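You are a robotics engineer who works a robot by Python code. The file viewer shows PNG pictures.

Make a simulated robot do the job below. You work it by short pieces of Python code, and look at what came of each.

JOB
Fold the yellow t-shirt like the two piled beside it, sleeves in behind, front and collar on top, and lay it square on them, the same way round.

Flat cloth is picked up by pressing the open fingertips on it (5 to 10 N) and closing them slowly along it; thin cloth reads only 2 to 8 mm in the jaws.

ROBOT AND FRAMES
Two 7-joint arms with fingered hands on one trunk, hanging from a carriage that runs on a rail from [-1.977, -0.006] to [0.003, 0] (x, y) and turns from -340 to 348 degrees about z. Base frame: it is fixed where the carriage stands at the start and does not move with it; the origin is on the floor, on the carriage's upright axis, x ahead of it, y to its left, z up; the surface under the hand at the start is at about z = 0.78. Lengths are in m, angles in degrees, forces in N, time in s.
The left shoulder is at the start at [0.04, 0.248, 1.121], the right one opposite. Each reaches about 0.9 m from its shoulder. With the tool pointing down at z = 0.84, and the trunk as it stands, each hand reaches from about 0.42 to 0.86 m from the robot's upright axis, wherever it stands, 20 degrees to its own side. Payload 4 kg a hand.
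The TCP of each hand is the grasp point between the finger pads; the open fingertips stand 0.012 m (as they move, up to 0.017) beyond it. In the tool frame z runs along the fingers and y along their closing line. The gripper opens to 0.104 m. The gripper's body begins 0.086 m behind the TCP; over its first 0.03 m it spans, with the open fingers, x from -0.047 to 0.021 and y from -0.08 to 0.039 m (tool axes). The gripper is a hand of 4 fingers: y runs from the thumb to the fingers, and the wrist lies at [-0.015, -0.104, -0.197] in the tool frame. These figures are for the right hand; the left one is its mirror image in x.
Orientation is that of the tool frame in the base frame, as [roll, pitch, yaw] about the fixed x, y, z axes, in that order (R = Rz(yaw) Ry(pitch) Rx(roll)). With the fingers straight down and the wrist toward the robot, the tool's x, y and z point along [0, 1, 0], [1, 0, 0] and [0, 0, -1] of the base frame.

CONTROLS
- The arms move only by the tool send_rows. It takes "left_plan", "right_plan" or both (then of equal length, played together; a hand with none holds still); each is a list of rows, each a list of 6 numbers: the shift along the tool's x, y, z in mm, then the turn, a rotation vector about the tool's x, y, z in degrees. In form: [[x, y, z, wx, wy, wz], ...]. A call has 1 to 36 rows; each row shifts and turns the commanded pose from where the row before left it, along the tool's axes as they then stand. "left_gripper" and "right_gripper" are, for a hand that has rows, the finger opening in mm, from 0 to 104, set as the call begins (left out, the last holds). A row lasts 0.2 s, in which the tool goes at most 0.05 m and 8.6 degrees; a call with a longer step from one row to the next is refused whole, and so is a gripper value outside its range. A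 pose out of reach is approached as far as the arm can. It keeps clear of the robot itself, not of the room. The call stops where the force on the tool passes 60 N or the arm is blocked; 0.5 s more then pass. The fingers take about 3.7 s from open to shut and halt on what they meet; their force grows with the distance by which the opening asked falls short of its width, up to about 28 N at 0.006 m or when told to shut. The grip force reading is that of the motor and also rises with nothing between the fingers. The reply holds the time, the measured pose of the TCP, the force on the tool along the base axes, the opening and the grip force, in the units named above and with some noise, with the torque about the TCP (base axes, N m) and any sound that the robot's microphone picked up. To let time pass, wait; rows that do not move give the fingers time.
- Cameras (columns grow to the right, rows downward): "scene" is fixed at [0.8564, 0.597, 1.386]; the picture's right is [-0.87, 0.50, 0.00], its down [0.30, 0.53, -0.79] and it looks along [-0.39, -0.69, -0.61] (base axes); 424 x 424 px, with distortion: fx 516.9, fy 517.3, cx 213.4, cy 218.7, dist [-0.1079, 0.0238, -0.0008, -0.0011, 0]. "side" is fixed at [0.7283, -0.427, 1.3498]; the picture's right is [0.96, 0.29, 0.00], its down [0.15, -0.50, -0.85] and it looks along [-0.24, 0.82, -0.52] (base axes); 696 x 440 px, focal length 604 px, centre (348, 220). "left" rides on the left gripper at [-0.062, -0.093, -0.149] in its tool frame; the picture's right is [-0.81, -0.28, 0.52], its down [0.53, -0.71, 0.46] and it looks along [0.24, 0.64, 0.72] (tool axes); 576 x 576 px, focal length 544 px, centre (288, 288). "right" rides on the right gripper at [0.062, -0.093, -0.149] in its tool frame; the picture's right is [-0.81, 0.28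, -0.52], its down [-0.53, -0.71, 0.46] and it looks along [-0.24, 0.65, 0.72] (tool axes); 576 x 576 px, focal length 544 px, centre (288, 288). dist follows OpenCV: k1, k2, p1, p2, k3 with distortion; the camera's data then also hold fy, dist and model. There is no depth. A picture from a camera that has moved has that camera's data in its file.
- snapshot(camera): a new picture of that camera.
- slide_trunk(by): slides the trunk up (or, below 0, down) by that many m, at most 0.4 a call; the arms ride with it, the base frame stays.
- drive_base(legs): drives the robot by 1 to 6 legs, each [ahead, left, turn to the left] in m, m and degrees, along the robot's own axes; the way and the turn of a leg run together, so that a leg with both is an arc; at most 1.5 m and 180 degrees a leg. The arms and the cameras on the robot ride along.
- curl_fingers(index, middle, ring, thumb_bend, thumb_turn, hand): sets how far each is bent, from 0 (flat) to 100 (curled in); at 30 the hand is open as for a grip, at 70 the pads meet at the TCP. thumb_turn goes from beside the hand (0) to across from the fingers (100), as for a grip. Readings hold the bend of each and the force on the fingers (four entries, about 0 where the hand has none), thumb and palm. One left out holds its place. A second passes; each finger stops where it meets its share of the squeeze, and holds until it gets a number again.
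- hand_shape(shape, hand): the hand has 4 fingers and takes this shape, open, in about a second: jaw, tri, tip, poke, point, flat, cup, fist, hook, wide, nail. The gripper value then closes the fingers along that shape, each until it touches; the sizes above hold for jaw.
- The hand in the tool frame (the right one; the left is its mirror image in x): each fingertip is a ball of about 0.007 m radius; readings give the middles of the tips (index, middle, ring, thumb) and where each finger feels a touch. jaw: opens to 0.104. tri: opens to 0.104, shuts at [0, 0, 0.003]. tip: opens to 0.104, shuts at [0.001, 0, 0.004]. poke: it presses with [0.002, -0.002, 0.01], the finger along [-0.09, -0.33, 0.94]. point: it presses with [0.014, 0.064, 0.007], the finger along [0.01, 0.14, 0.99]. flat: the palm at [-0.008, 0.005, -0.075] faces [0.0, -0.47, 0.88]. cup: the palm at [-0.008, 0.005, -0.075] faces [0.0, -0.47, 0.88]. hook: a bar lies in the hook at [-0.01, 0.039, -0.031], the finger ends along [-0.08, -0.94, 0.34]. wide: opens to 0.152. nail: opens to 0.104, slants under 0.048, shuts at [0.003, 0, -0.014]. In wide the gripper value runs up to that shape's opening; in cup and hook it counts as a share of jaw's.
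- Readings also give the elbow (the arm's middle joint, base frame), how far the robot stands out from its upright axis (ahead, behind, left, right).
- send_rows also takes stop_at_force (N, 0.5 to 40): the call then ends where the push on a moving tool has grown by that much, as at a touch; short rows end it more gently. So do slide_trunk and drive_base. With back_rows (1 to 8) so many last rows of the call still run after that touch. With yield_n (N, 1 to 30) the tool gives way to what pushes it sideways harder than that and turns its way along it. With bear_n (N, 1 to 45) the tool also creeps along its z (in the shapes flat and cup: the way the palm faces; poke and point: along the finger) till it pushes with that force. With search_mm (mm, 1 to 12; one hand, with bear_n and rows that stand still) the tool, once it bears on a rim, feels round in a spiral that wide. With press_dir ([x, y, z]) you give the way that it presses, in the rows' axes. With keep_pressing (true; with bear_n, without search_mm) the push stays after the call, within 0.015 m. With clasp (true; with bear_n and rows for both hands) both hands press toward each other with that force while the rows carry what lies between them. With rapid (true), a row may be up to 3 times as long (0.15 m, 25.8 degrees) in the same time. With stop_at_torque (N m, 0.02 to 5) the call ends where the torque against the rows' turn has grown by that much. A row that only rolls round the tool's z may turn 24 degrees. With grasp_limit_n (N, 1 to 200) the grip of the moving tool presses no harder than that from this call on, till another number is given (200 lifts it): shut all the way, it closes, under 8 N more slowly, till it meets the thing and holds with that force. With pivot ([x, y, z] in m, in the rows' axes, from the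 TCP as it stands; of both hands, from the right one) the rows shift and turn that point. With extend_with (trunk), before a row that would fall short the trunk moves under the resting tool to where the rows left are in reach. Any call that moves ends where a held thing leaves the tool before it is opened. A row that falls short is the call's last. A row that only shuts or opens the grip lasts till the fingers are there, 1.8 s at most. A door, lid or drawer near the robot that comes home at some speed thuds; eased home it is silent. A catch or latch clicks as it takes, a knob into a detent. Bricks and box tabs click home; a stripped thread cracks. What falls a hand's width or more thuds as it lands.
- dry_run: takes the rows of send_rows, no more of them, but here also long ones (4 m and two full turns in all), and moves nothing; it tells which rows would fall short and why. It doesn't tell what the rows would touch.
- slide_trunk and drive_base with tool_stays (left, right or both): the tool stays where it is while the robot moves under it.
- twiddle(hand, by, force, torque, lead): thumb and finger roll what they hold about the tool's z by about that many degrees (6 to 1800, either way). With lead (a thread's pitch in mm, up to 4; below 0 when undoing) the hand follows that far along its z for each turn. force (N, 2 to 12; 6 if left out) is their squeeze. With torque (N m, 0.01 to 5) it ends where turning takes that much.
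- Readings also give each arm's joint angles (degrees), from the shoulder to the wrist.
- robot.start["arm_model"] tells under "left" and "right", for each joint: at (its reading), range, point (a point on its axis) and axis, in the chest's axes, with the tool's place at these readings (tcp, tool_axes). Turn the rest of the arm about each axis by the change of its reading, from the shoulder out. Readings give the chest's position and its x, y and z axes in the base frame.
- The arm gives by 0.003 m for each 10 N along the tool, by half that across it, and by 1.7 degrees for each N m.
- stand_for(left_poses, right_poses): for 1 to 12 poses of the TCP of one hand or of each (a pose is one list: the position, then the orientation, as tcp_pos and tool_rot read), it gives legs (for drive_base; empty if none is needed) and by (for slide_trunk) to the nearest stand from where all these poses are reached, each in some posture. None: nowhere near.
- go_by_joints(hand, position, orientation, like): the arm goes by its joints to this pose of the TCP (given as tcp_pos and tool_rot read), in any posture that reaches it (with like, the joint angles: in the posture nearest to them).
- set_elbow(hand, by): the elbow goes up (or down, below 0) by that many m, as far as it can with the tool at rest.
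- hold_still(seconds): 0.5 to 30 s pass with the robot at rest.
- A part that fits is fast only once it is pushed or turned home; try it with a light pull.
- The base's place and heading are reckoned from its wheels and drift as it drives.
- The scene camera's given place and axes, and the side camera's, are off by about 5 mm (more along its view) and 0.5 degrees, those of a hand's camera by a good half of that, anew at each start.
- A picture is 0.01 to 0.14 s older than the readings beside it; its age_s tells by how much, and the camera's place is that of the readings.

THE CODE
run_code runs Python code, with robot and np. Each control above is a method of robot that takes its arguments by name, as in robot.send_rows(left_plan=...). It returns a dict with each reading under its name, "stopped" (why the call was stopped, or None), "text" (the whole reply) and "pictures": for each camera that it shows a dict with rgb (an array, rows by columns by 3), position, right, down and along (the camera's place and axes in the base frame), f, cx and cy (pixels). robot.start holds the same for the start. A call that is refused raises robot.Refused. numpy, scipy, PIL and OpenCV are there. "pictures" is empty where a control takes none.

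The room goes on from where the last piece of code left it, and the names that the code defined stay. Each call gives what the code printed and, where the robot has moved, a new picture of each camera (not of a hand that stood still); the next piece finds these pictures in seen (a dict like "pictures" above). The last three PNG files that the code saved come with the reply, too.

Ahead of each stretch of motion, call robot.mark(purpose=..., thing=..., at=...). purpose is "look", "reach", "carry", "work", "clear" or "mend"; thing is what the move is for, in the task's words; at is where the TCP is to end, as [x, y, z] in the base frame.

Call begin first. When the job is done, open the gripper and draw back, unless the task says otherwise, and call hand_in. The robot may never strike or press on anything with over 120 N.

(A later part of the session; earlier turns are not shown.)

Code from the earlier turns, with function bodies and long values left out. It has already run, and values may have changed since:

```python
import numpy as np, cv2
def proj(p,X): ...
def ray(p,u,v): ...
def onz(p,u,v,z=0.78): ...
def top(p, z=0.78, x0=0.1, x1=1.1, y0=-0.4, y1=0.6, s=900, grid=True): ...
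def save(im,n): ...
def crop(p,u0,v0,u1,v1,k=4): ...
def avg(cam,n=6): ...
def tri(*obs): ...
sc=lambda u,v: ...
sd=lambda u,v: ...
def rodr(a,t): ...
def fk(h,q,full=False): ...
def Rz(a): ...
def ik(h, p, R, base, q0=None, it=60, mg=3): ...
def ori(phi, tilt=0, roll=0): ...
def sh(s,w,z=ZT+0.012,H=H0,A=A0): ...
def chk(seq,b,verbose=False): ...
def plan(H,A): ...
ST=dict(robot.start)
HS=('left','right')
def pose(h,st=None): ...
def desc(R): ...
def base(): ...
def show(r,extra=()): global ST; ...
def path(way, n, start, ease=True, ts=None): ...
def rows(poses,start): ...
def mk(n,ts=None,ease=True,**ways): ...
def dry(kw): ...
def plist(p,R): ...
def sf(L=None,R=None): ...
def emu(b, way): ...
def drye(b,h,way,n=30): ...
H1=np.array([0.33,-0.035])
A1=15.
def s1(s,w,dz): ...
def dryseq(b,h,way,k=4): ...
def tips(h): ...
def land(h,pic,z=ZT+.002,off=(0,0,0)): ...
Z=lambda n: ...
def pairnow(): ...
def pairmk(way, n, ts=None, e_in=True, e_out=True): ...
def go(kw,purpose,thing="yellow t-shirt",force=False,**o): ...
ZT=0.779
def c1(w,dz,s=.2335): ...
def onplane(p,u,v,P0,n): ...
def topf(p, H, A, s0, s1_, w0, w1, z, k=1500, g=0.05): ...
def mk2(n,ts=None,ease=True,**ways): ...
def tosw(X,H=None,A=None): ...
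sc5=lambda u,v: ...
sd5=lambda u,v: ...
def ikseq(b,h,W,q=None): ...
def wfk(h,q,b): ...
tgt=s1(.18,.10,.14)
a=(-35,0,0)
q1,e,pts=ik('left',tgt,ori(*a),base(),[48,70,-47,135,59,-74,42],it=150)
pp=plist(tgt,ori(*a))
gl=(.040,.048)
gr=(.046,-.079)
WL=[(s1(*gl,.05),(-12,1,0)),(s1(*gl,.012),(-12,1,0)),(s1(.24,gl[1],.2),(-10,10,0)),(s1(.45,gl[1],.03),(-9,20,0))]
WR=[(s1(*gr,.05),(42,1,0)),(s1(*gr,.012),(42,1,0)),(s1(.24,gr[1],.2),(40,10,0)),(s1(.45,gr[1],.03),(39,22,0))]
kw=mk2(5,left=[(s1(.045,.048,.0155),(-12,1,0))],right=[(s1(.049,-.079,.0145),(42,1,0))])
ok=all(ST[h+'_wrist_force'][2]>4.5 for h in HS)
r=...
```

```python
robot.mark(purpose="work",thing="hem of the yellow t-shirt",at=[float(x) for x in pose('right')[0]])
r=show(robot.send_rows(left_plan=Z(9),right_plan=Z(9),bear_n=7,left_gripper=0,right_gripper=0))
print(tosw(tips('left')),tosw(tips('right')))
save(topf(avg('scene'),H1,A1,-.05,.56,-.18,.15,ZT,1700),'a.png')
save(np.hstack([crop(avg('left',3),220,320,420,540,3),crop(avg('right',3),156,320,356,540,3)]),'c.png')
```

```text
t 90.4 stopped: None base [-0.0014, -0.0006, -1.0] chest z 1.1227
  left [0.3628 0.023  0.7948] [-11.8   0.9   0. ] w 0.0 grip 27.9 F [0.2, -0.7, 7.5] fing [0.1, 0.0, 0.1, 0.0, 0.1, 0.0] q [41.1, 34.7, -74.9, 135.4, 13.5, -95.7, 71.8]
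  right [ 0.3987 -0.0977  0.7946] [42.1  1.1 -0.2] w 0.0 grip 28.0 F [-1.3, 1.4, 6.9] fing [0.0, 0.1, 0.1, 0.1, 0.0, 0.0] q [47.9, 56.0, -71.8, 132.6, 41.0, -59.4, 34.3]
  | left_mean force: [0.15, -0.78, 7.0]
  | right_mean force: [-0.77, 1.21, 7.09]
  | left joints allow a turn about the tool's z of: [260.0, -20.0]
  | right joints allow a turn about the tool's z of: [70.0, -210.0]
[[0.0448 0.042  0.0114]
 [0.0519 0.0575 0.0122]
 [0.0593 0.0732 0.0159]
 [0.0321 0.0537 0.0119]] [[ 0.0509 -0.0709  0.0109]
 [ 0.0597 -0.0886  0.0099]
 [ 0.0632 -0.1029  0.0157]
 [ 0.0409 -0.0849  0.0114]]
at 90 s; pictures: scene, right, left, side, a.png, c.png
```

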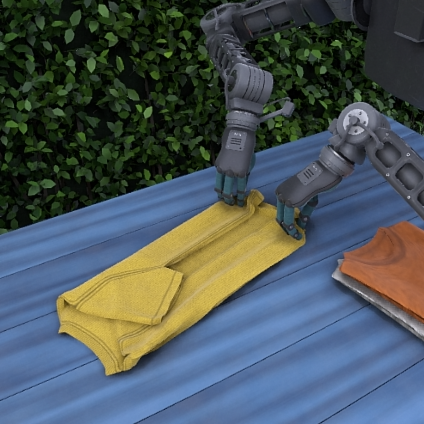

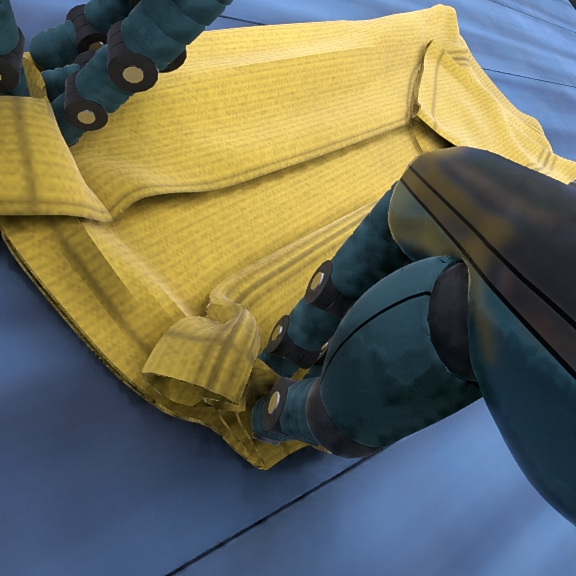

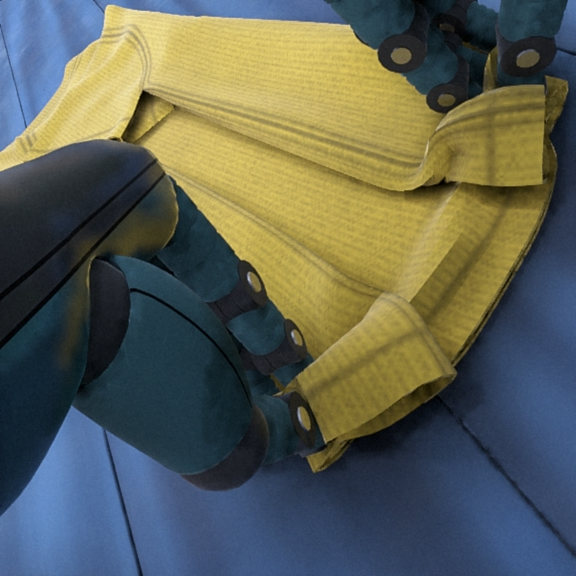

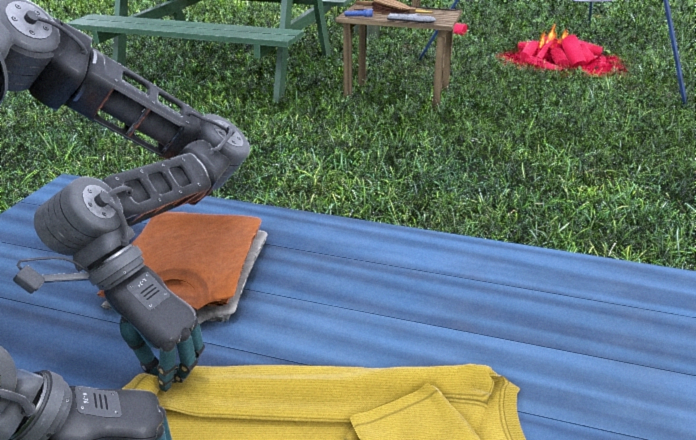

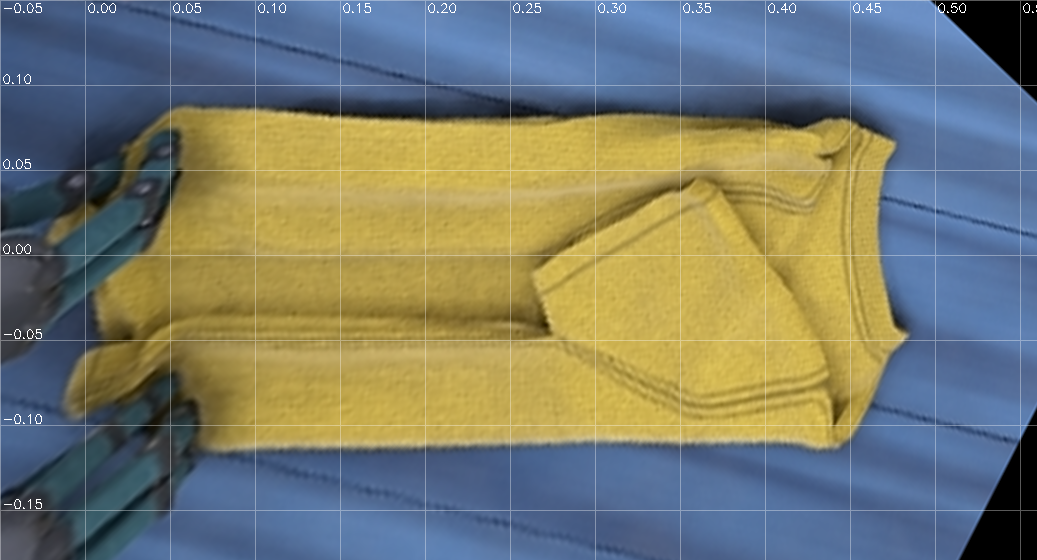

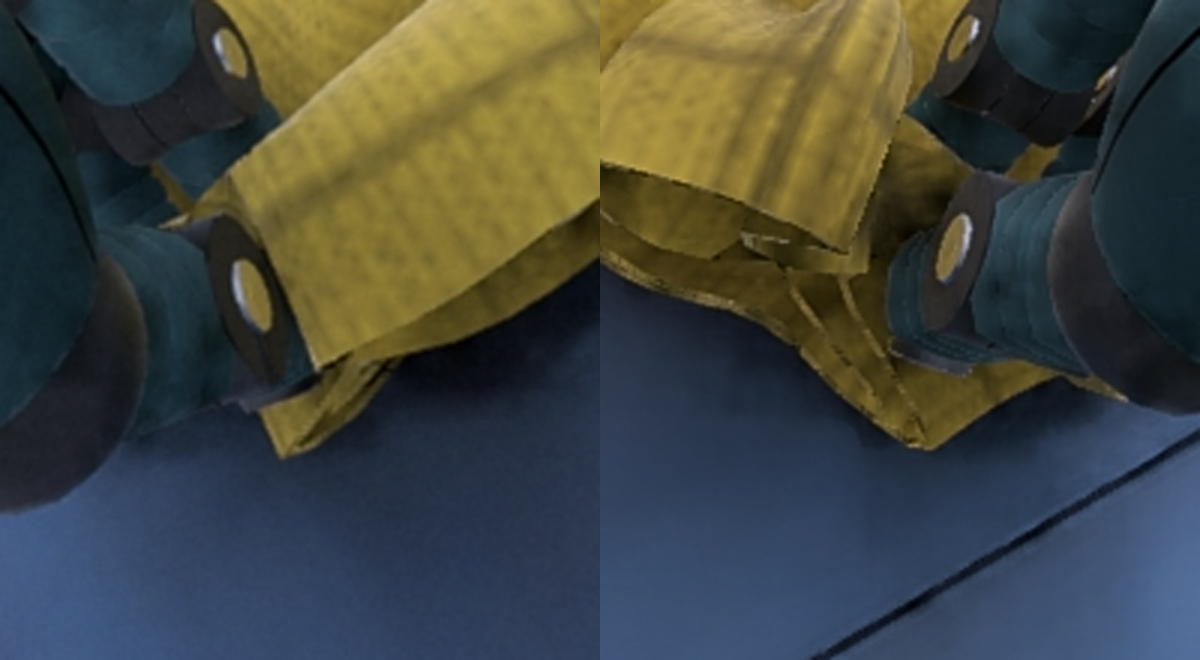

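```python
ts=[0,.45,1]
kw=mk2(17,ts=ts,left=[(s1(.112,.048,.105),(-12,3,0)),(s1(.232,.047,.182),(-12,6,0))],right=[(s1(.115,-.078,.105),(42,3,0)),(s1(.234,-.078,.182),(42,6,0))])
r=go(kw,'work',thing="hem of the yellow t-shirt")
```

```text
left end [0.5419 0.0704 0.961 ] max step mm 18.1 deg 0.4
right end [ 0.5762 -0.0498  0.961 ] max step mm 18.0 deg 0.4
t 94.3 stopped: None base [-0.0014, -0.0006, -1.0] chest z 1.1218
  left [0.5405 0.0711 0.9581] [-12.    5.9  -0.1] w 0.0 grip 28.1 F [-0.1, -0.4, -0.1] fing [0.0, 0.0, 0.1, 0.0, 0.0, 0.1] q [58.8, 34.4, -52.6, 118.0, 37.9, -91.8, 51.0]
  right [ 0.5755 -0.0508  0.9576] [42.2  5.8  0.1] w 0.0 grip 27.7 F [-0.2, 0.9, -0.1] fing [0.1, 0.0, 0.1, 0.1, 0.1, 0.0] q [69.7, 35.3, -61.9, 102.5, 63.9, -67.7, 18.0]
  | left joints allow a turn about the tool's z of: [220.0, -120.0]
  | right joints allow a turn about the tool's z of: [170.0, -170.0]
at 94 s; pictures: scene, right, left, side
```

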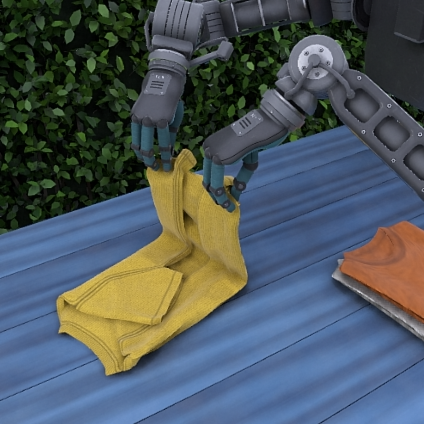

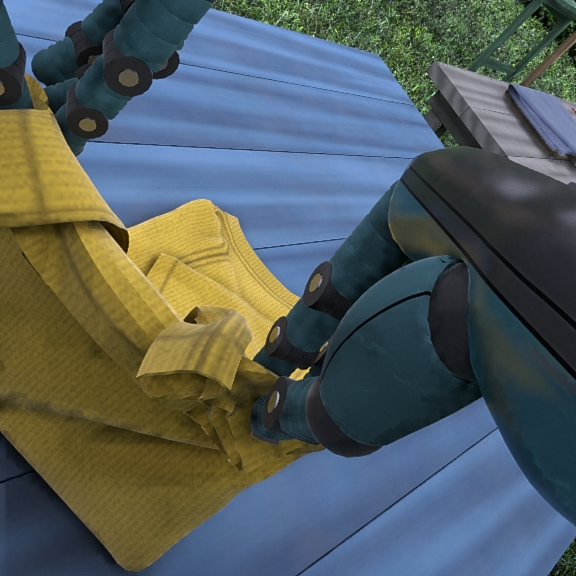

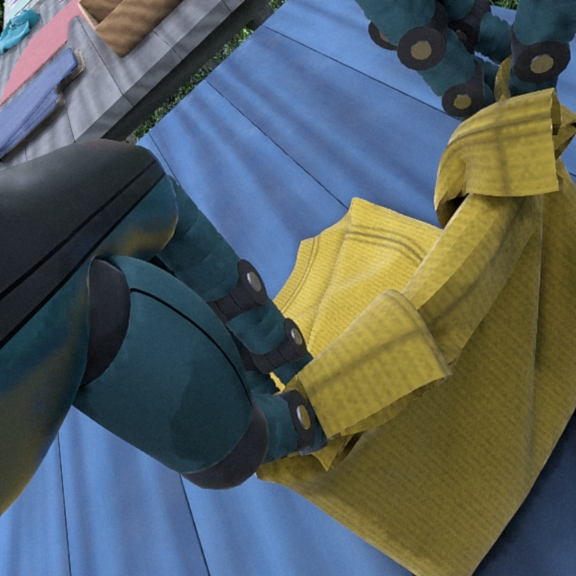

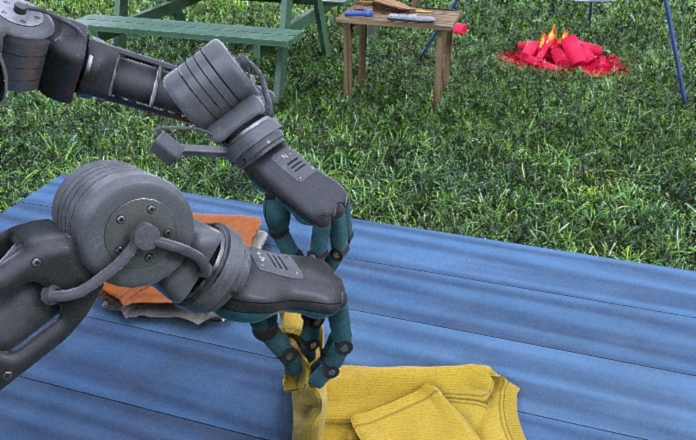

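```python
ts=[0,.55,1]
kw=mk2(18,ts=ts,left=[(s1(.345,.049,.118),(-10,7,0)),(s1(.403,.050,.036),(-9,8,0))],right=[(s1(.347,-.078,.118),(40,9,0)),(s1(.405,-.078,.036),(39,12,0))])
r=go(kw,'work',thing="hem of the yellow t-shirt")
save(topf(avg('scene'),H1,A1,.15,.56,-.18,.15,ZT,1700),'a.png')
save(topf(avg('side'),H1,A1,.15,.56,-.08,.15,ZT+.003,1700),'b.png')
```

```text
left end [0.7063 0.1176 0.815 ] max step mm 15.7 deg 0.3
right end [ 0.7414 -0.0055  0.815 ] max step mm 15.7 deg 0.5
t 98.6 stopped: None base [-0.0014, -0.0006, -1.0] chest z 1.1221
  left [0.7063 0.1177 0.8155] [-8.8  8.  -0. ] w 0.0 grip 28.0 F [-0.1, -1.0, 1.4] fing [0.0, 0.1, 0.0, 0.0, 0.0, 0.0] q [55.3, 27.8, -57.2, 80.3, 30.7, -60.8, 39.1]
  right [ 0.7421 -0.0052  0.8156] [39.  12.1 -0.1] w 0.0 grip 28.1 F [-0.7, 0.9, 1.1] fing [0.0, 0.0, 0.0, 0.1, 0.0, 0.1] q [65.8, 10.1, -64.5, 51.4, 63.7, -41.3, -6.7]
  | left joints allow a turn about the tool's z of: [90.0, -100.0]
  | right joints allow a turn about the tool's z of: [90.0, -30.0]
at 99 s; pictures: scene, right, left, side, a.png, b.png
```

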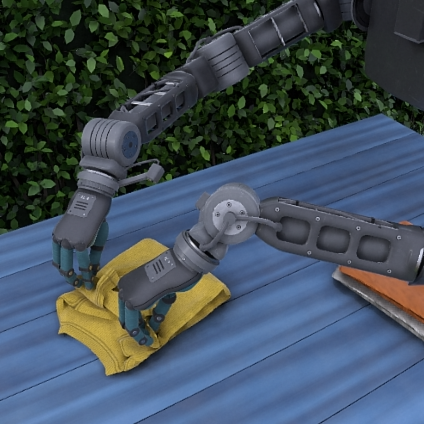

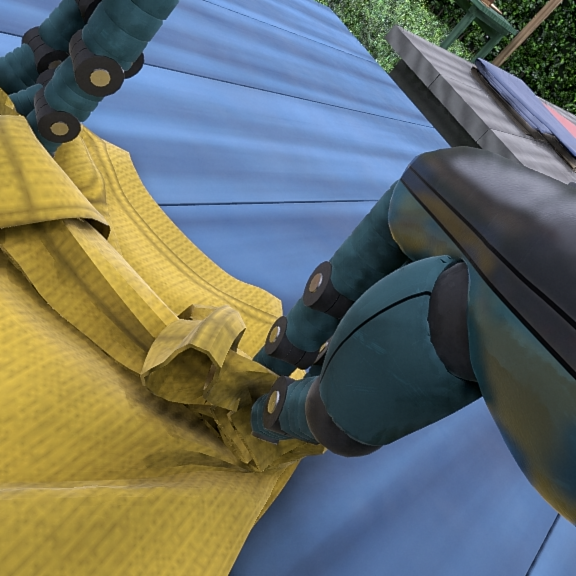

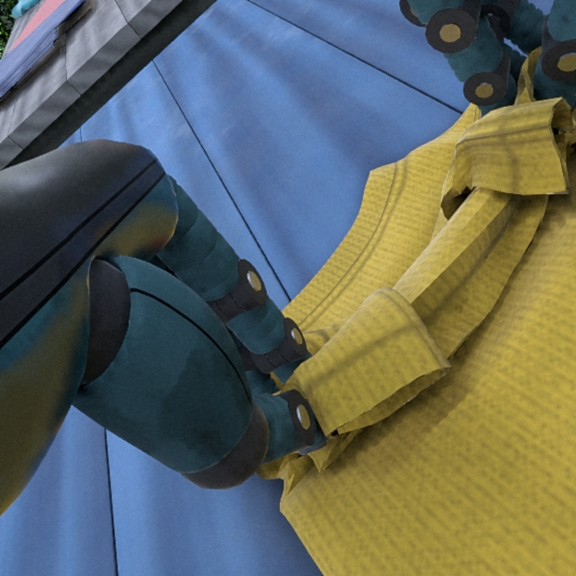

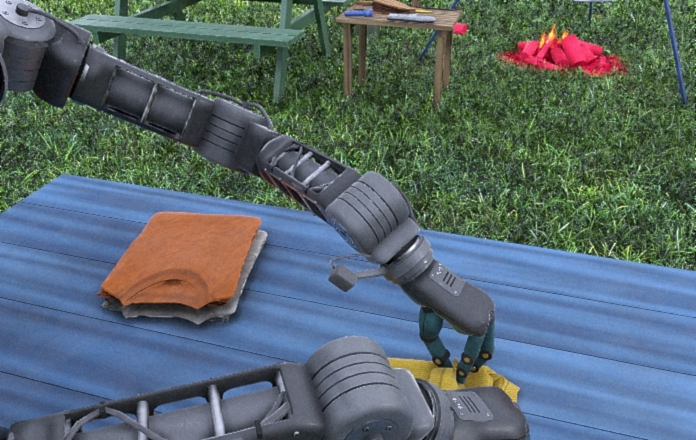

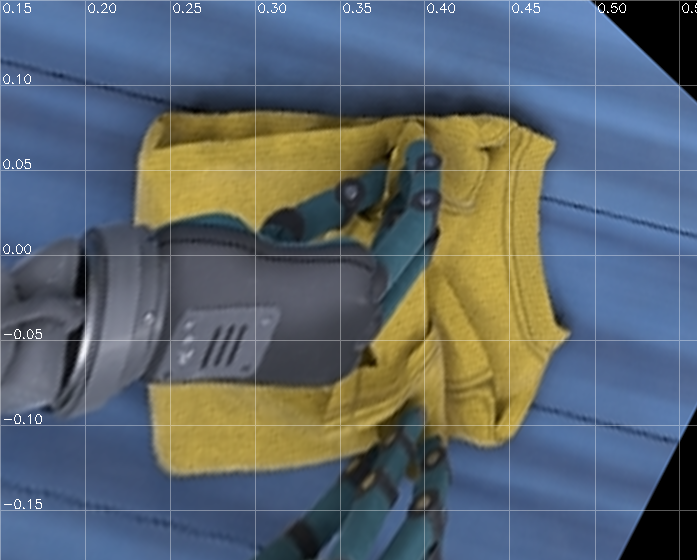

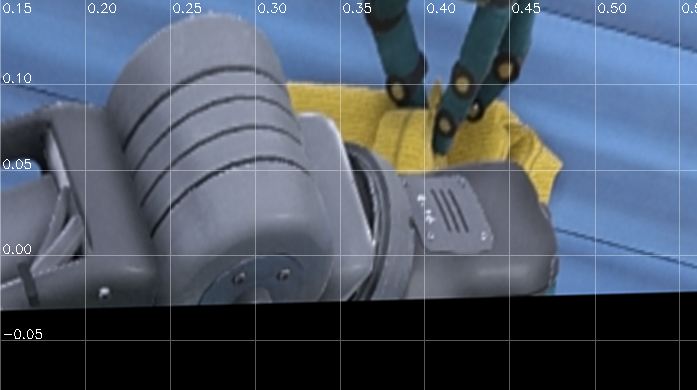

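```python
kw=mk2(8,left=[(s1(.405,.050,.043),(-6,10,0))],right=[(s1(.407,-.078,.043),(37,13,0))])
r=go(kw,'clear',thing="hem of the yellow t-shirt",left_gripper=42,right_gripper=42)
print(tosw(tips('left')),tosw(tips('right')))
```

```text
left end [0.7083 0.1181 0.822 ] max step mm 1.1 deg 0.5
right end [ 0.7433 -0.005   0.822 ] max step mm 1.0 deg 0.4
t 100.9 stopped: None base [-0.0014, -0.0006, -1.0] chest z 1.1221
  left [0.7085 0.1178 0.8223] [-6.  10.   0.1] w 0.0428 grip 0.1 F [-0.2, -0.2, 0.0] fing [0.1, 0.0, 0.0, 0.0, 0.1, 0.1] q [54.9, 27.6, -56.9, 81.6, 26.7, -61.8, 43.2]
  right [ 0.7437 -0.0061  0.821 ] [36.8 13.   0.2] w 0.0428 grip 0.0 F [0.3, 0.4, 0.3] fing [0.1, 0.1, 0.1, 0.0, 0.0, 0.1] q [65.7, 10.8, -64.6, 53.2, 60.7, -40.9, -2.0]
  | left joints allow a turn about the tool's z of: [100.0, -100.0]
  | right joints allow a turn about the tool's z of: [90.0, -30.0]
[[0.429  0.0344 0.0442]
 [0.4358 0.0492 0.0441]
 [0.4409 0.0649 0.0479]
 [0.3787 0.0592 0.0358]] [[ 0.4314 -0.0634  0.045 ]
 [ 0.4373 -0.0797  0.0455]
 [ 0.443  -0.094   0.0483]
 [ 0.3821 -0.0888  0.033 ]]
at 101 s; pictures: scene, right, left, side
```

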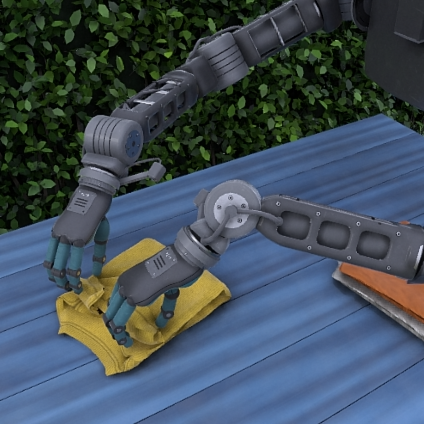

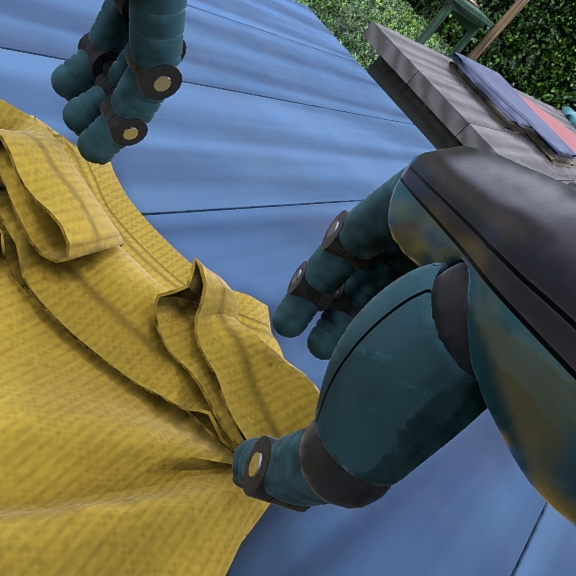

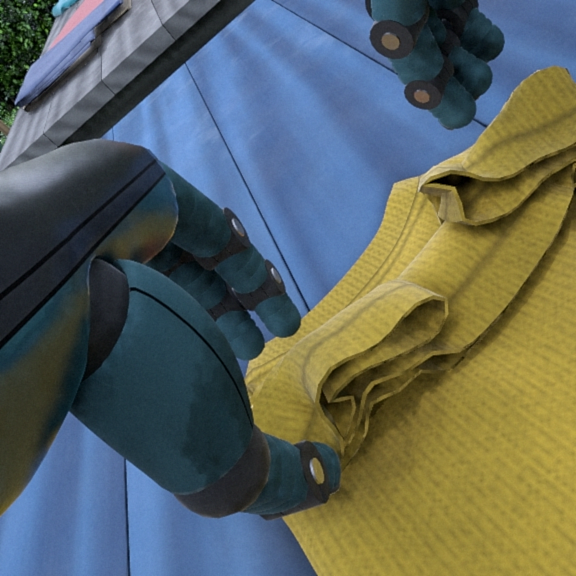

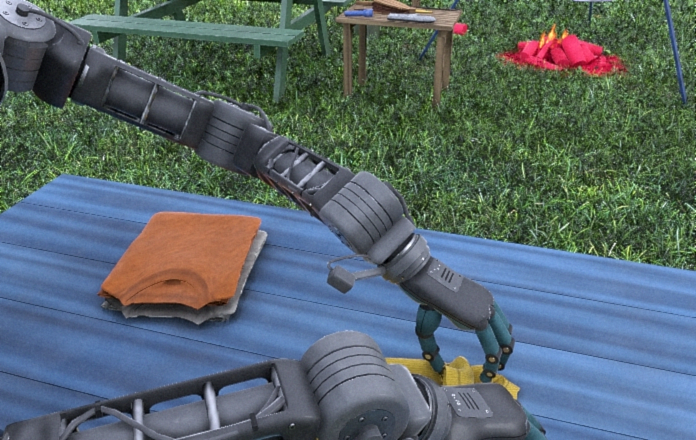

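```python
def bytip(h,i,P_,a):
    return (np.array(P_)-ori(*a)@np.array(ST[h+'_fingertips'][i]),a)
ts=[0,.2,.5,.8,1]
kw=mk2(20,ts=ts,left=[bytip('left',3,s1(.378,.052,.031),(-5,15,0)),bytip('left',3,s1(.42,.047,.031),(-4,20,0)),bytip('left',3,s1(.462,.045,.030),(-4,24,0)),bytip('left',3,s1(.464,.048,.07),(-6,24,0))],
  right=[bytip('right',3,s1(.380,-.083,.029),(35,17,0)),bytip('right',3,s1(.42,-.078,.029),(33,23,0)),bytip('right',3,s1(.462,-.075,.028),(32,27,0)),bytip('right',3,s1(.464,-.078,.07),(33,27,0))])
r=go(kw,'work',thing="hem of the yellow t-shirt")
```

```text
left end [0.7912 0.1294 0.8631] max step mm 13.3 deg 1.4
right end [0.8185 0.0225 0.8642] max step mm 14.0 deg 1.3
t 106.4 stopped: None base [-0.0014, -0.0006, -1.0] chest z 1.1214
  left [0.7914 0.1294 0.8623] [-6.2 24.3  0.1] w 0.0428 grip 0.1 F [-0.2, -0.1, -0.2] fing [0.0, 0.0, 0.0, 0.1, 0.0, 0.0] q [59.0, 23.9, -56.7, 69.3, 18.7, -45.5, 44.2]
  right [0.8185 0.023  0.8642] [33.1 27.  -0.3] w 0.0428 grip 0.1 F [0.1, 0.9, 0.0] fing [0.1, 0.1, 0.0, 0.0, 0.1, 0.0] q [74.0, -0.9, -72.6, 28.5, 81.9, -20.8, -16.7]
  | left joints allow a turn about the tool's z of: [80.0, -80.0]
  | right joints allow a turn about the tool's z of: [0.0, 0.0]
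at 106 s; pictures: scene, right, left, side
```

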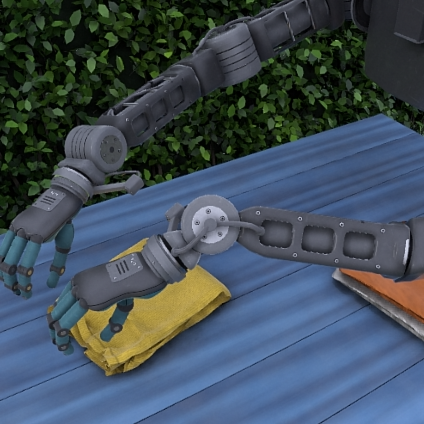

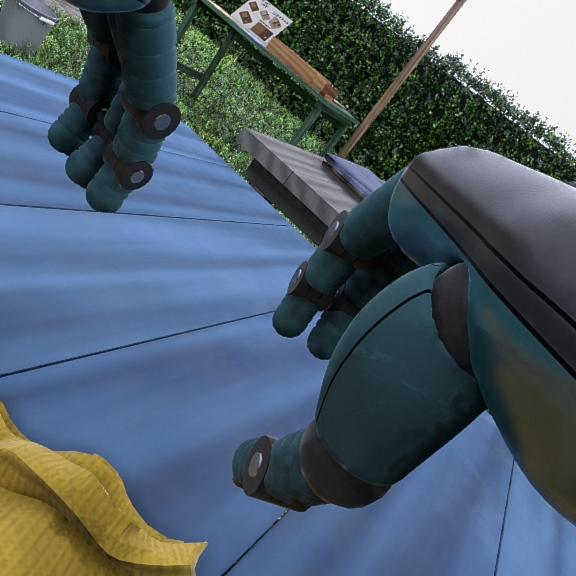

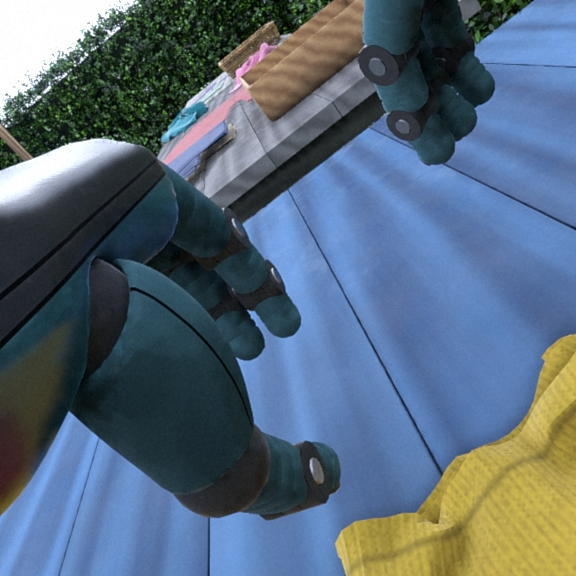

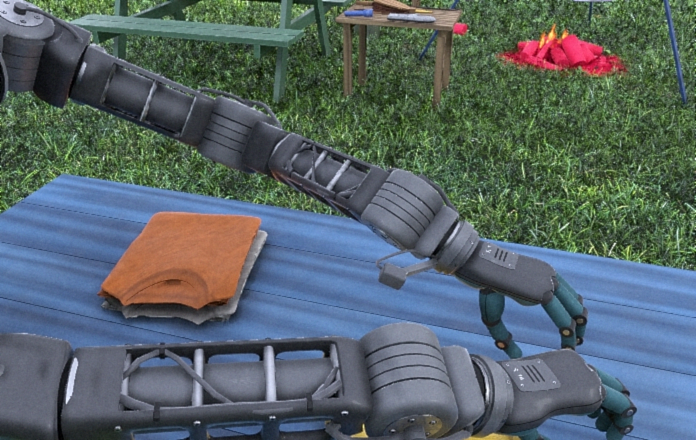

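```python
HP=np.array([0.2845,0.128]);AP=101.;ZP=0.806
def sp(s,w,dz): return sh(s,w,ZP+dz,HP,AP)
LL=[(sp(-.05,.07,.24),(-68,0,0)),(sp(.09,.07,.14),(-68,15,0)),(sp(.22,.07,.02),(-68,26,0)),(sp(.27,.07,.07),(-68,15,0))]
LR=[(sp(-.05,-.07,.24),(104,0,0)),(sp(.09,-.07,.14),(104,-12,0)),(sp(.22,-.07,.02),(104,-26,0)),(sp(.27,-.07,.07),(104,-15,0))]
def marg(h,b,W,qi):
    q=np.array(qi,float);worst=99;em=0;qs=[]
    for p,a in W:
        q,e,pts=ik(h,p,ori(*a),b,q,it=80,mg=7);em=max(em,e);qs.append(q.round(0).astype(int))
    return em*1e3,qs
for x in (-.1,-.17,-.24):
    for hd in (25,35,45):
        for cz in (1.12,1.22):
            b=(x,hd,cz);a,qa=marg('left',b,LL,[80,30,-60,80,100,-90,-70]);c,qc=marg('right',b,LR,[90,20,-80,90,100,-80,-30])
            print(b,'L %.0f R %.0f'%(a,c),*((qa[0],qa[2],'|',qc[0],qc[3]) if max(a,c)<1 else ()))
```

```text
(-0.1, 25, 1.12) L 0 R 0 [ 83  22 -64 119  94 -77   3] [ 31  72 -49 114 132 -55 -82] | [ 88  52 -68 111 108 -74 -19] [ 85 -12 -86  50  90 -69 -18]
(-0.1, 25, 1.22) L 0 R 0 [ 72  26 -71 123  82 -71   1] [ 29  65 -59 103 132 -53 -95] | [ 80  55 -74 115 101 -64 -22] [ 75 -15 -89  44  85 -63 -22]
(-0.1, 35, 1.12) L 0 R 0 [ 84  12 -66 112  96 -77  -4] [ 39  54 -52 105 122 -65 -76] | [ 88  69 -67 120 110 -73 -16] [ 84   5 -85  67  85 -70  -8]
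(-0.1, 35, 1.22) L 0 R 0 [ 74  15 -73 115  85 -71  -6] [ 37  50 -61  95 123 -62 -89] | [ 79  72 -74 124 102 -61 -20] [ 75   3 -88  62  80 -63 -11]
(-0.1, 45, 1.12) L 0 R 0 [ 85   2 -67 104  98 -77 -11] [ 46  39 -57  95 117 -73 -75] | [ 88  86 -66 128 113 -72 -15] [ 82  20 -83  80  82 -71   0]
(-0.1, 45, 1.22) L 0 R 0 [ 75   4 -75 108  88 -72 -14] [ 43  36 -64  85 118 -69 -88] | [ 78  90 -74 132 105 -58 -20] [ 73  19 -86  76  76 -63  -2]
(-0.17, 25, 1.12) L 0 R 5
(-0.17, 25, 1.22) L 0 R 13
(-0.17, 35, 1.12) L 0 R 0 [ 85   5 -67  96  96 -77 -13] [ 45  42 -53  92 117 -69 -74] | [ 87  66 -68 107 111 -76 -26] [ 84   3 -84  53  89 -71 -21]
(-0.17, 35, 1.22) L 0 R 0 [ 75   8 -73 100  87 -71 -15] [ 41  38 -59  82 118 -66 -87] | [ 78  69 -73 111 106 -65 -31] [ 76   1 -86  47  86 -63 -25]
(-0.17, 45, 1.12) L 0 R 0 [ 86  -6 -68  87  98 -78 -20] [ 51  27 -58  81 115 -75 -76] | [ 87  83 -67 115 114 -75 -25] [ 82  21 -81  70  85 -71 -11]
(-0.17, 45, 1.22) L 0 R 0 [ 76  -4 -74  91  90 -72 -23] [ 47  23 -62  69 115 -73 -89] | [ 78  87 -74 119 109 -61 -31] [ 74  19 -84  66  81 -63 -14]
(-0.24, 25, 1.12) L 0 R 29
(-0.24, 25, 1.22) L 0 R 38
(-0.24, 35, 1.12) L 0 R 0 [ 87  -4 -67  77  96 -78 -23] [ 51  30 -54  77 115 -73 -76] | [ 88  61 -68  92 112 -80 -36] [ 85  -4 -82  29  94 -72 -38]
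(-0.24, 35, 1.22) L 0 R 4
(-0.24, 45, 1.12) L 0 R 0 [ 90 -16 -69  66 100 -78 -31] [ 58  14 -60  62 115 -77 -81] | [ 86  78 -67 101 114 -79 -34] [ 83  19 -80  56  89 -72 -25]
(-0.24, 45, 1.22) L 0 R 0 [ 78 -14 -73  70  92 -73 -33] [ 53   8 -60  47 113 -77 -95] | [ 77  82 -73 105 112 -66 -40] [ 75  17 -83  50  88 -63 -29]
at 106 s; pictures: none, as the robot has not moved
```

```python
save(topf(avg('scene'),H1,A1,.15,.56,-.18,.15,ZT+.01,1700),'a.png')
ts=[0,.55,1]
kw=mk2(24,ts=ts,left=[(s1(.345,.075,.115),(-85,3,0)),(s1(.266,.058,.075),(-150,-6,0))],right=[(s1(.345,-.088,.105),(27,15,0)),(s1(.266,-.085,.075),(22,8,0))])
r=go(kw,'reach',thing="folded yellow t-shirt",left_gripper=44,right_gripper=44)
```

```text
left end [0.5719 0.0899 0.854 ] max step mm 14.8 deg 6.9
right end [ 0.6089 -0.0483  0.854 ] max step mm 13.6 deg 1.2
t 111.5 stopped: None base [-0.0014, -0.0006, -1.0] chest z 1.1218
  left [0.5715 0.0891 0.8556] [-149.9   -5.8    0. ] w 0.044 grip 0.0 F [0.1, 0.2, 0.0] fing [0.0, 0.0, 0.0, 0.0, 0.0, 0.0] q [73.0, 16.9, -67.0, 57.3, 96.5, -106.4, -106.8]
  right [ 0.609  -0.0493  0.8549] [22.3  7.7  0. ] w 0.0443 grip 0.1 F [0.3, 0.2, 0.0] fing [0.1, 0.0, 0.0, 0.0, 0.0, 0.0] q [72.8, 33.9, -82.0, 98.8, 43.2, -57.9, 49.7]
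  | left joints allow a turn about the tool's z of: [70.0, -260.0]
  | right joints allow a turn about the tool's z of: [160.0, -140.0]
at 112 s; pictures: scene, right, left, side, a.png
```

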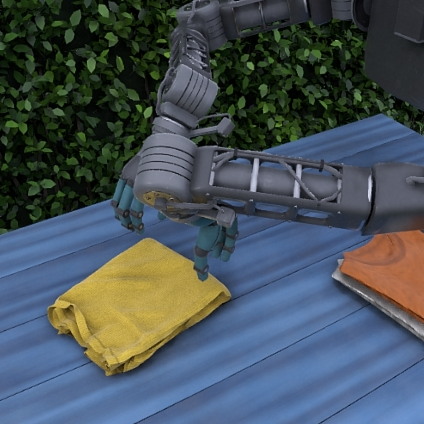

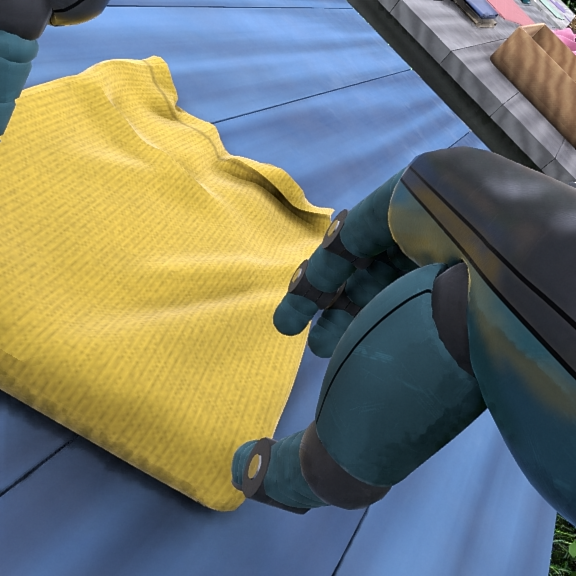

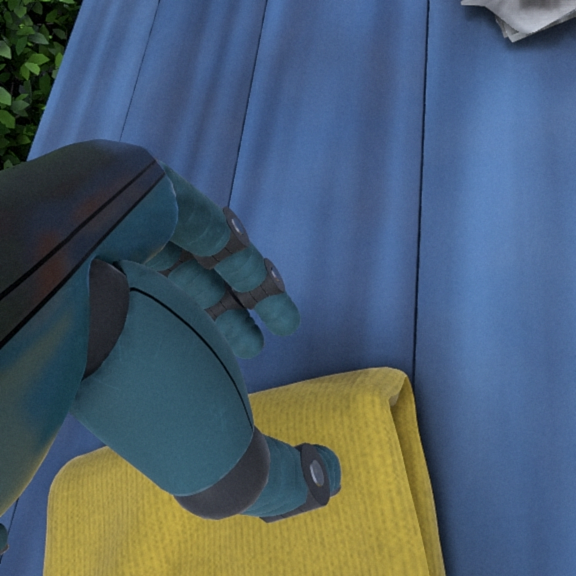

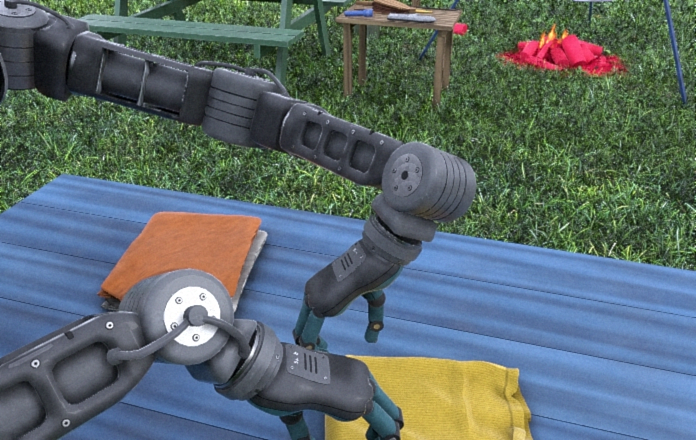

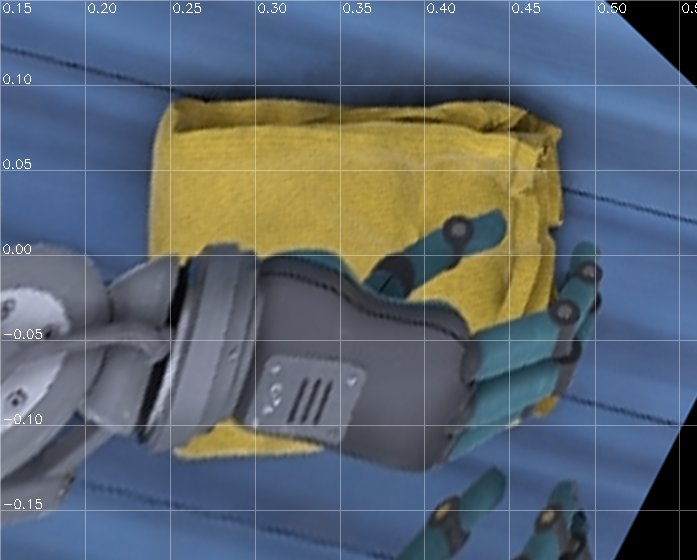

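```python
S4=avg('scene',8);D4=avg('side',6);L4=avg('left',3);R4=avg('right',3)
save(np.hstack([topf(S4,H1,A1,.18,.53,-.16,.13,ZT+.012,1700),crop(S4,40,230,240,395,3)[:493]]) if False else topf(S4,H1,A1,.18,.53,-.16,.13,ZT+.012,2200),'a.png')
save(np.hstack([topf(L4,H1,A1,.18,.53,-.16,.13,ZT+.012,1700),topf(R4,H1,A1,.18,.53,-.16,.13,ZT+.012,1700)]),'b.png')
save(crop(S4,40,230,240,390,5),'c.png')
print(tosw(tips('left')),tosw(tips('right')))
```

```text
[[0.2373 0.0558 0.0691]
 [0.2415 0.0398 0.07  ]
 [0.2442 0.0238 0.073 ]
 [0.2943 0.0653 0.0769]] [[ 0.2944 -0.0772  0.0762]
 [ 0.2964 -0.0929  0.0768]
 [ 0.298  -0.1095  0.0798]
 [ 0.2361 -0.0904  0.0692]]
at 112 s; pictures: a.png, b.png, c.png
```

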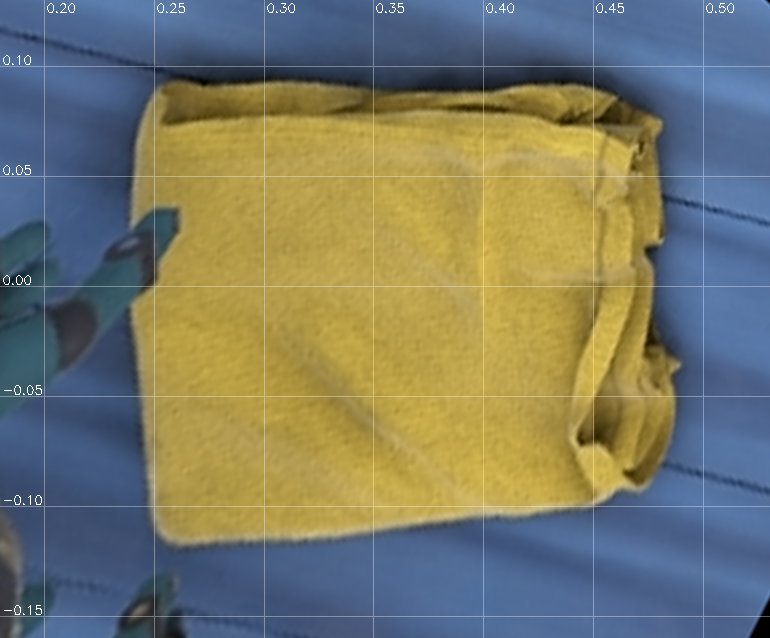

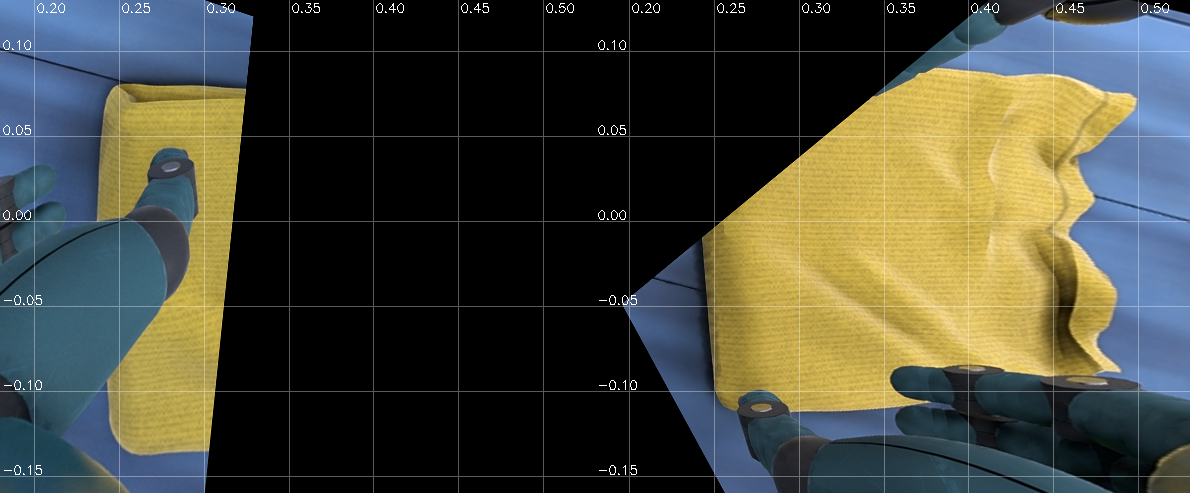

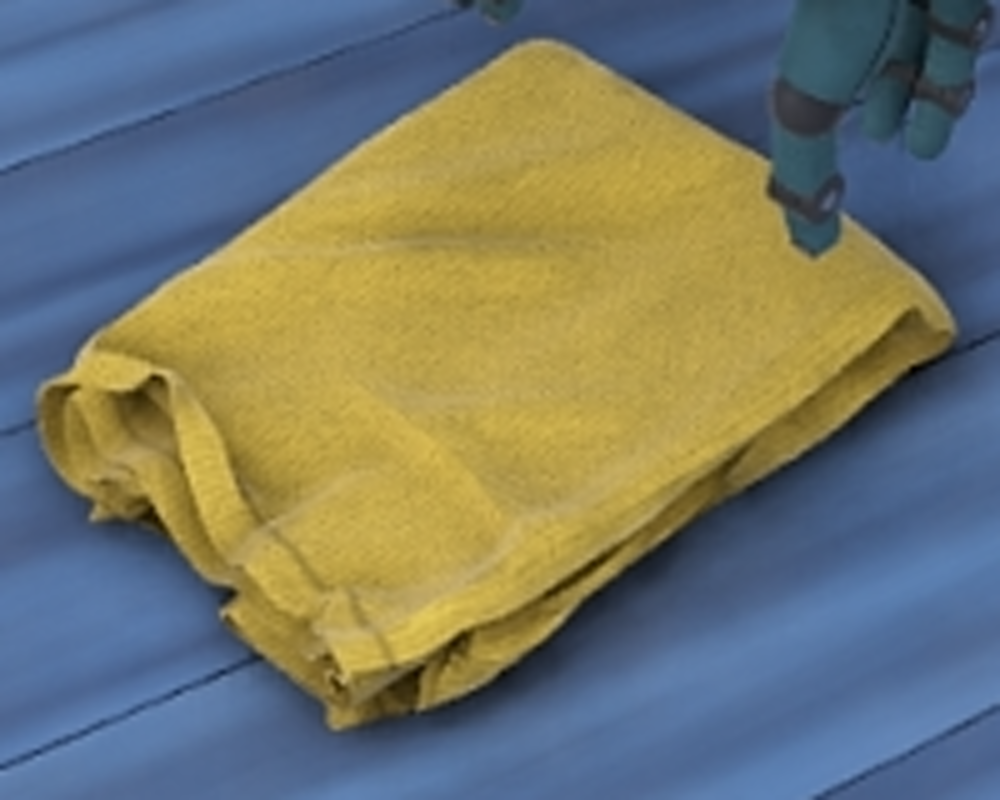

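```python
kw=mk2(8,ts=[0,.55,1],left=[(s1(.263,.046,.042),(-157,-7,0)),(s1(.2625,.045,.019),(-158,-7,0))],right=[(s1(.270,-.081,.042),(20,8.5,0)),(s1(.271,-.080,.018),(19,8.5,0))])
r=go(kw,'reach',thing="folded yellow t-shirt")
if r:
    r=show(robot.send_rows(left_plan=Z(7),right_plan=Z(7),bear_n=7))
    print(tosw(tips('left')),tosw(tips('right')),ST['left_wrist_torque'],ST['right_wrist_torque'])
```

```text
left end [0.5719 0.0764 0.798 ] max step mm 10.8 deg 2.3
right end [ 0.6125 -0.0421  0.797 ] max step mm 10.1 deg 0.7
t 113.4 stopped: None base [-0.0014, -0.0006, -1.0] chest z 1.1222
  left [0.5719 0.0774 0.7978] [-158.1   -6.8   -0.2] w 0.044 grip 0.2 F [-0.1, 0.2, 0.9] fing [0.1, 0.1, 0.0, 0.0, 0.1, 0.0] q [70.4, 12.1, -70.4, 50.8, 91.9, -104.6, -118.0]
  right [ 0.6133 -0.0419  0.7975] [19.   8.6 -0. ] w 0.0443 grip 0.1 F [-0.1, 0.5, 1.1] fing [0.1, 0.0, 0.1, 0.0, 0.1, 0.0] q [67.9, 31.0, -84.5, 94.8, 33.8, -55.2, 56.6]
  | left joints allow a turn about the tool's z of: [60.0, -190.0]
  | right joints allow a turn about the tool's z of: [70.0, -130.0]
t 115.4 stopped: None base [-0.0014, -0.0006, -1.0] chest z 1.1222
  left [0.572  0.0775 0.7964] [-158.3   -6.6   -0.3] w 0.045 grip 0.0 F [-1.7, 1.4, 6.5] fing [4.8, 0.2, 0.0, 0.0, 0.0, 0.0] q [70.4, 11.8, -70.4, 50.3, 91.9, -104.8, -118.4]
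  right [ 0.6143 -0.041   0.7923] [19.   8.6 -0. ] w 0.0431 grip 0.1 F [-1.5, 0.1, 6.4] fing [0.1, 0.0, 0.0, 0.0, 3.7, 0.2] q [67.4, 30.7, -84.5, 94.2, 33.4, -54.8, 56.7]
  | left_mean force: [-1.46, 0.7, 5.86]
  | left_touch: [[-0.0099, 0.0315, 0.0122], -, -, -]
  | right_mean force: [-0.85, 0.37, 4.2]
  | right_touch: [-, -, -, [0.0038, -0.0345, 0.0125]]
  | left joints allow a turn about the tool's z of: [60.0, -190.0]
  | right joints allow a turn about the tool's z of: [70.0, -130.0]
[[0.235  0.0486 0.0095]
 [0.2367 0.0322 0.0103]
 [0.2371 0.0159 0.0133]
 [0.2926 0.0496 0.0181]] [[ 0.3019 -0.0711  0.0128]
 [ 0.3031 -0.0882  0.0138]
 [ 0.3038 -0.1047  0.0177]
 [ 0.2433 -0.0821  0.0062]] [0.01, 0.11, -0.02] [-0.08, 0.19, -0.02]
at 115 s; pictures: scene, right, left, side
```

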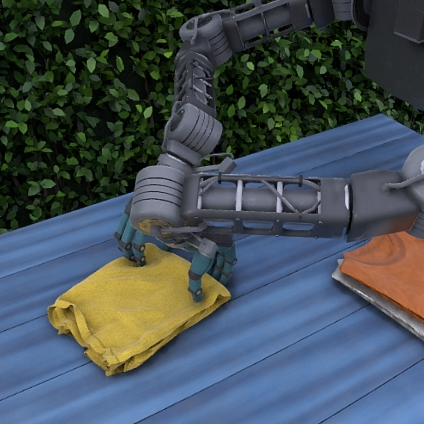

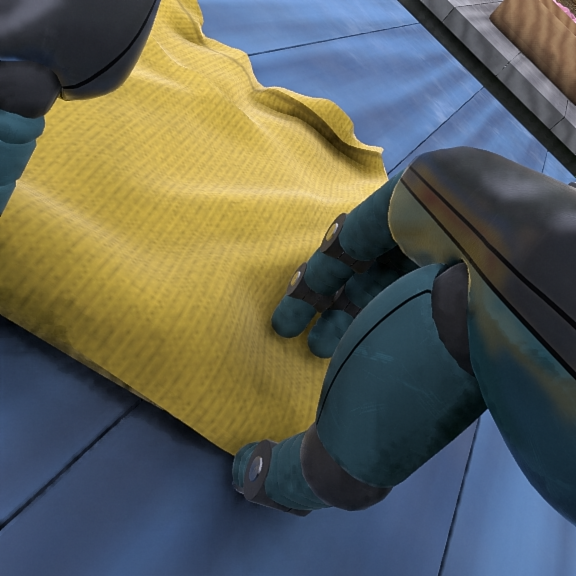

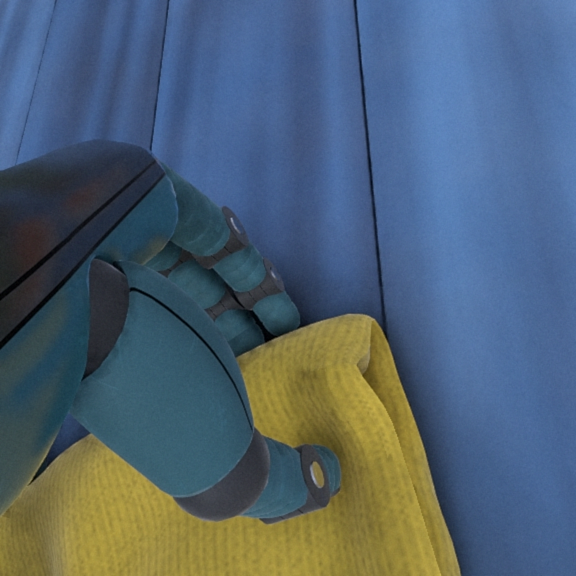

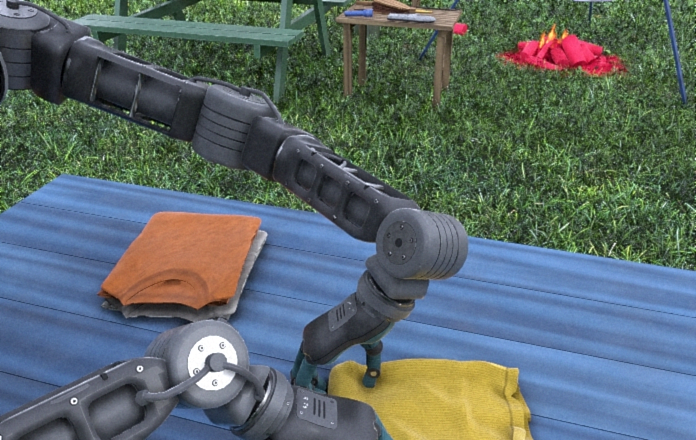

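```python
robot.mark(purpose="work",thing="folded yellow t-shirt",at=[float(x) for x in pose('right')[0]])
r=show(robot.send_rows(left_plan=Z(9),right_plan=Z(9),bear_n=7.5,left_gripper=0,right_gripper=0))
print(tosw(tips('left')),tosw(tips('right')))
S5=avg('scene',6)
save(topf(S5,H1,A1,.18,.53,-.16,.13,ZT+.012,2200),'a.png')
save(np.hstack([crop(avg('left',3),200,300,420,520,3),crop(avg('right',3),156,300,376,520,3)]),'c.png')
```

```text
t 119.3 stopped: None base [-0.0014, -0.0006, -1.0] chest z 1.1221
  left [0.5754 0.077  0.7958] [-158.2   -7.3    0. ] w 0.0 grip 28.1 F [1.8, 0.7, 7.6] fing [0.1, 0.0, 0.1, 0.0, 0.0, 0.0] q [70.3, 11.8, -70.4, 50.4, 91.5, -104.2, -118.4]
  right [ 0.6168 -0.0394  0.7942] [19.1  9.2  0. ] w 0.0053 grip 27.5 F [0.4, 2.2, 7.5] fing [0.1, 0.0, 0.0, 0.0, 0.0, 0.0] q [67.2, 30.7, -84.4, 94.3, 32.9, -54.5, 56.8]
  | left_mean force: [1.38, 0.56, 7.82]
  | right_mean force: [0.97, 1.82, 8.32]
  | left joints allow a turn about the tool's z of: [60.0, -190.0]
  | right joints allow a turn about the tool's z of: [70.0, -130.0]
[[0.2653 0.0509 0.0141]
 [0.2671 0.0319 0.0119]
 [0.2686 0.0171 0.0162]
 [0.2866 0.0469 0.0165]] [[ 0.2894 -0.0734  0.0134]
 [ 0.2891 -0.087   0.0133]
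 [ 0.284  -0.1059  0.0148]
 [ 0.2684 -0.0768  0.0112]]
at 120 s; pictures: scene, right, left, side, a.png, c.png
```

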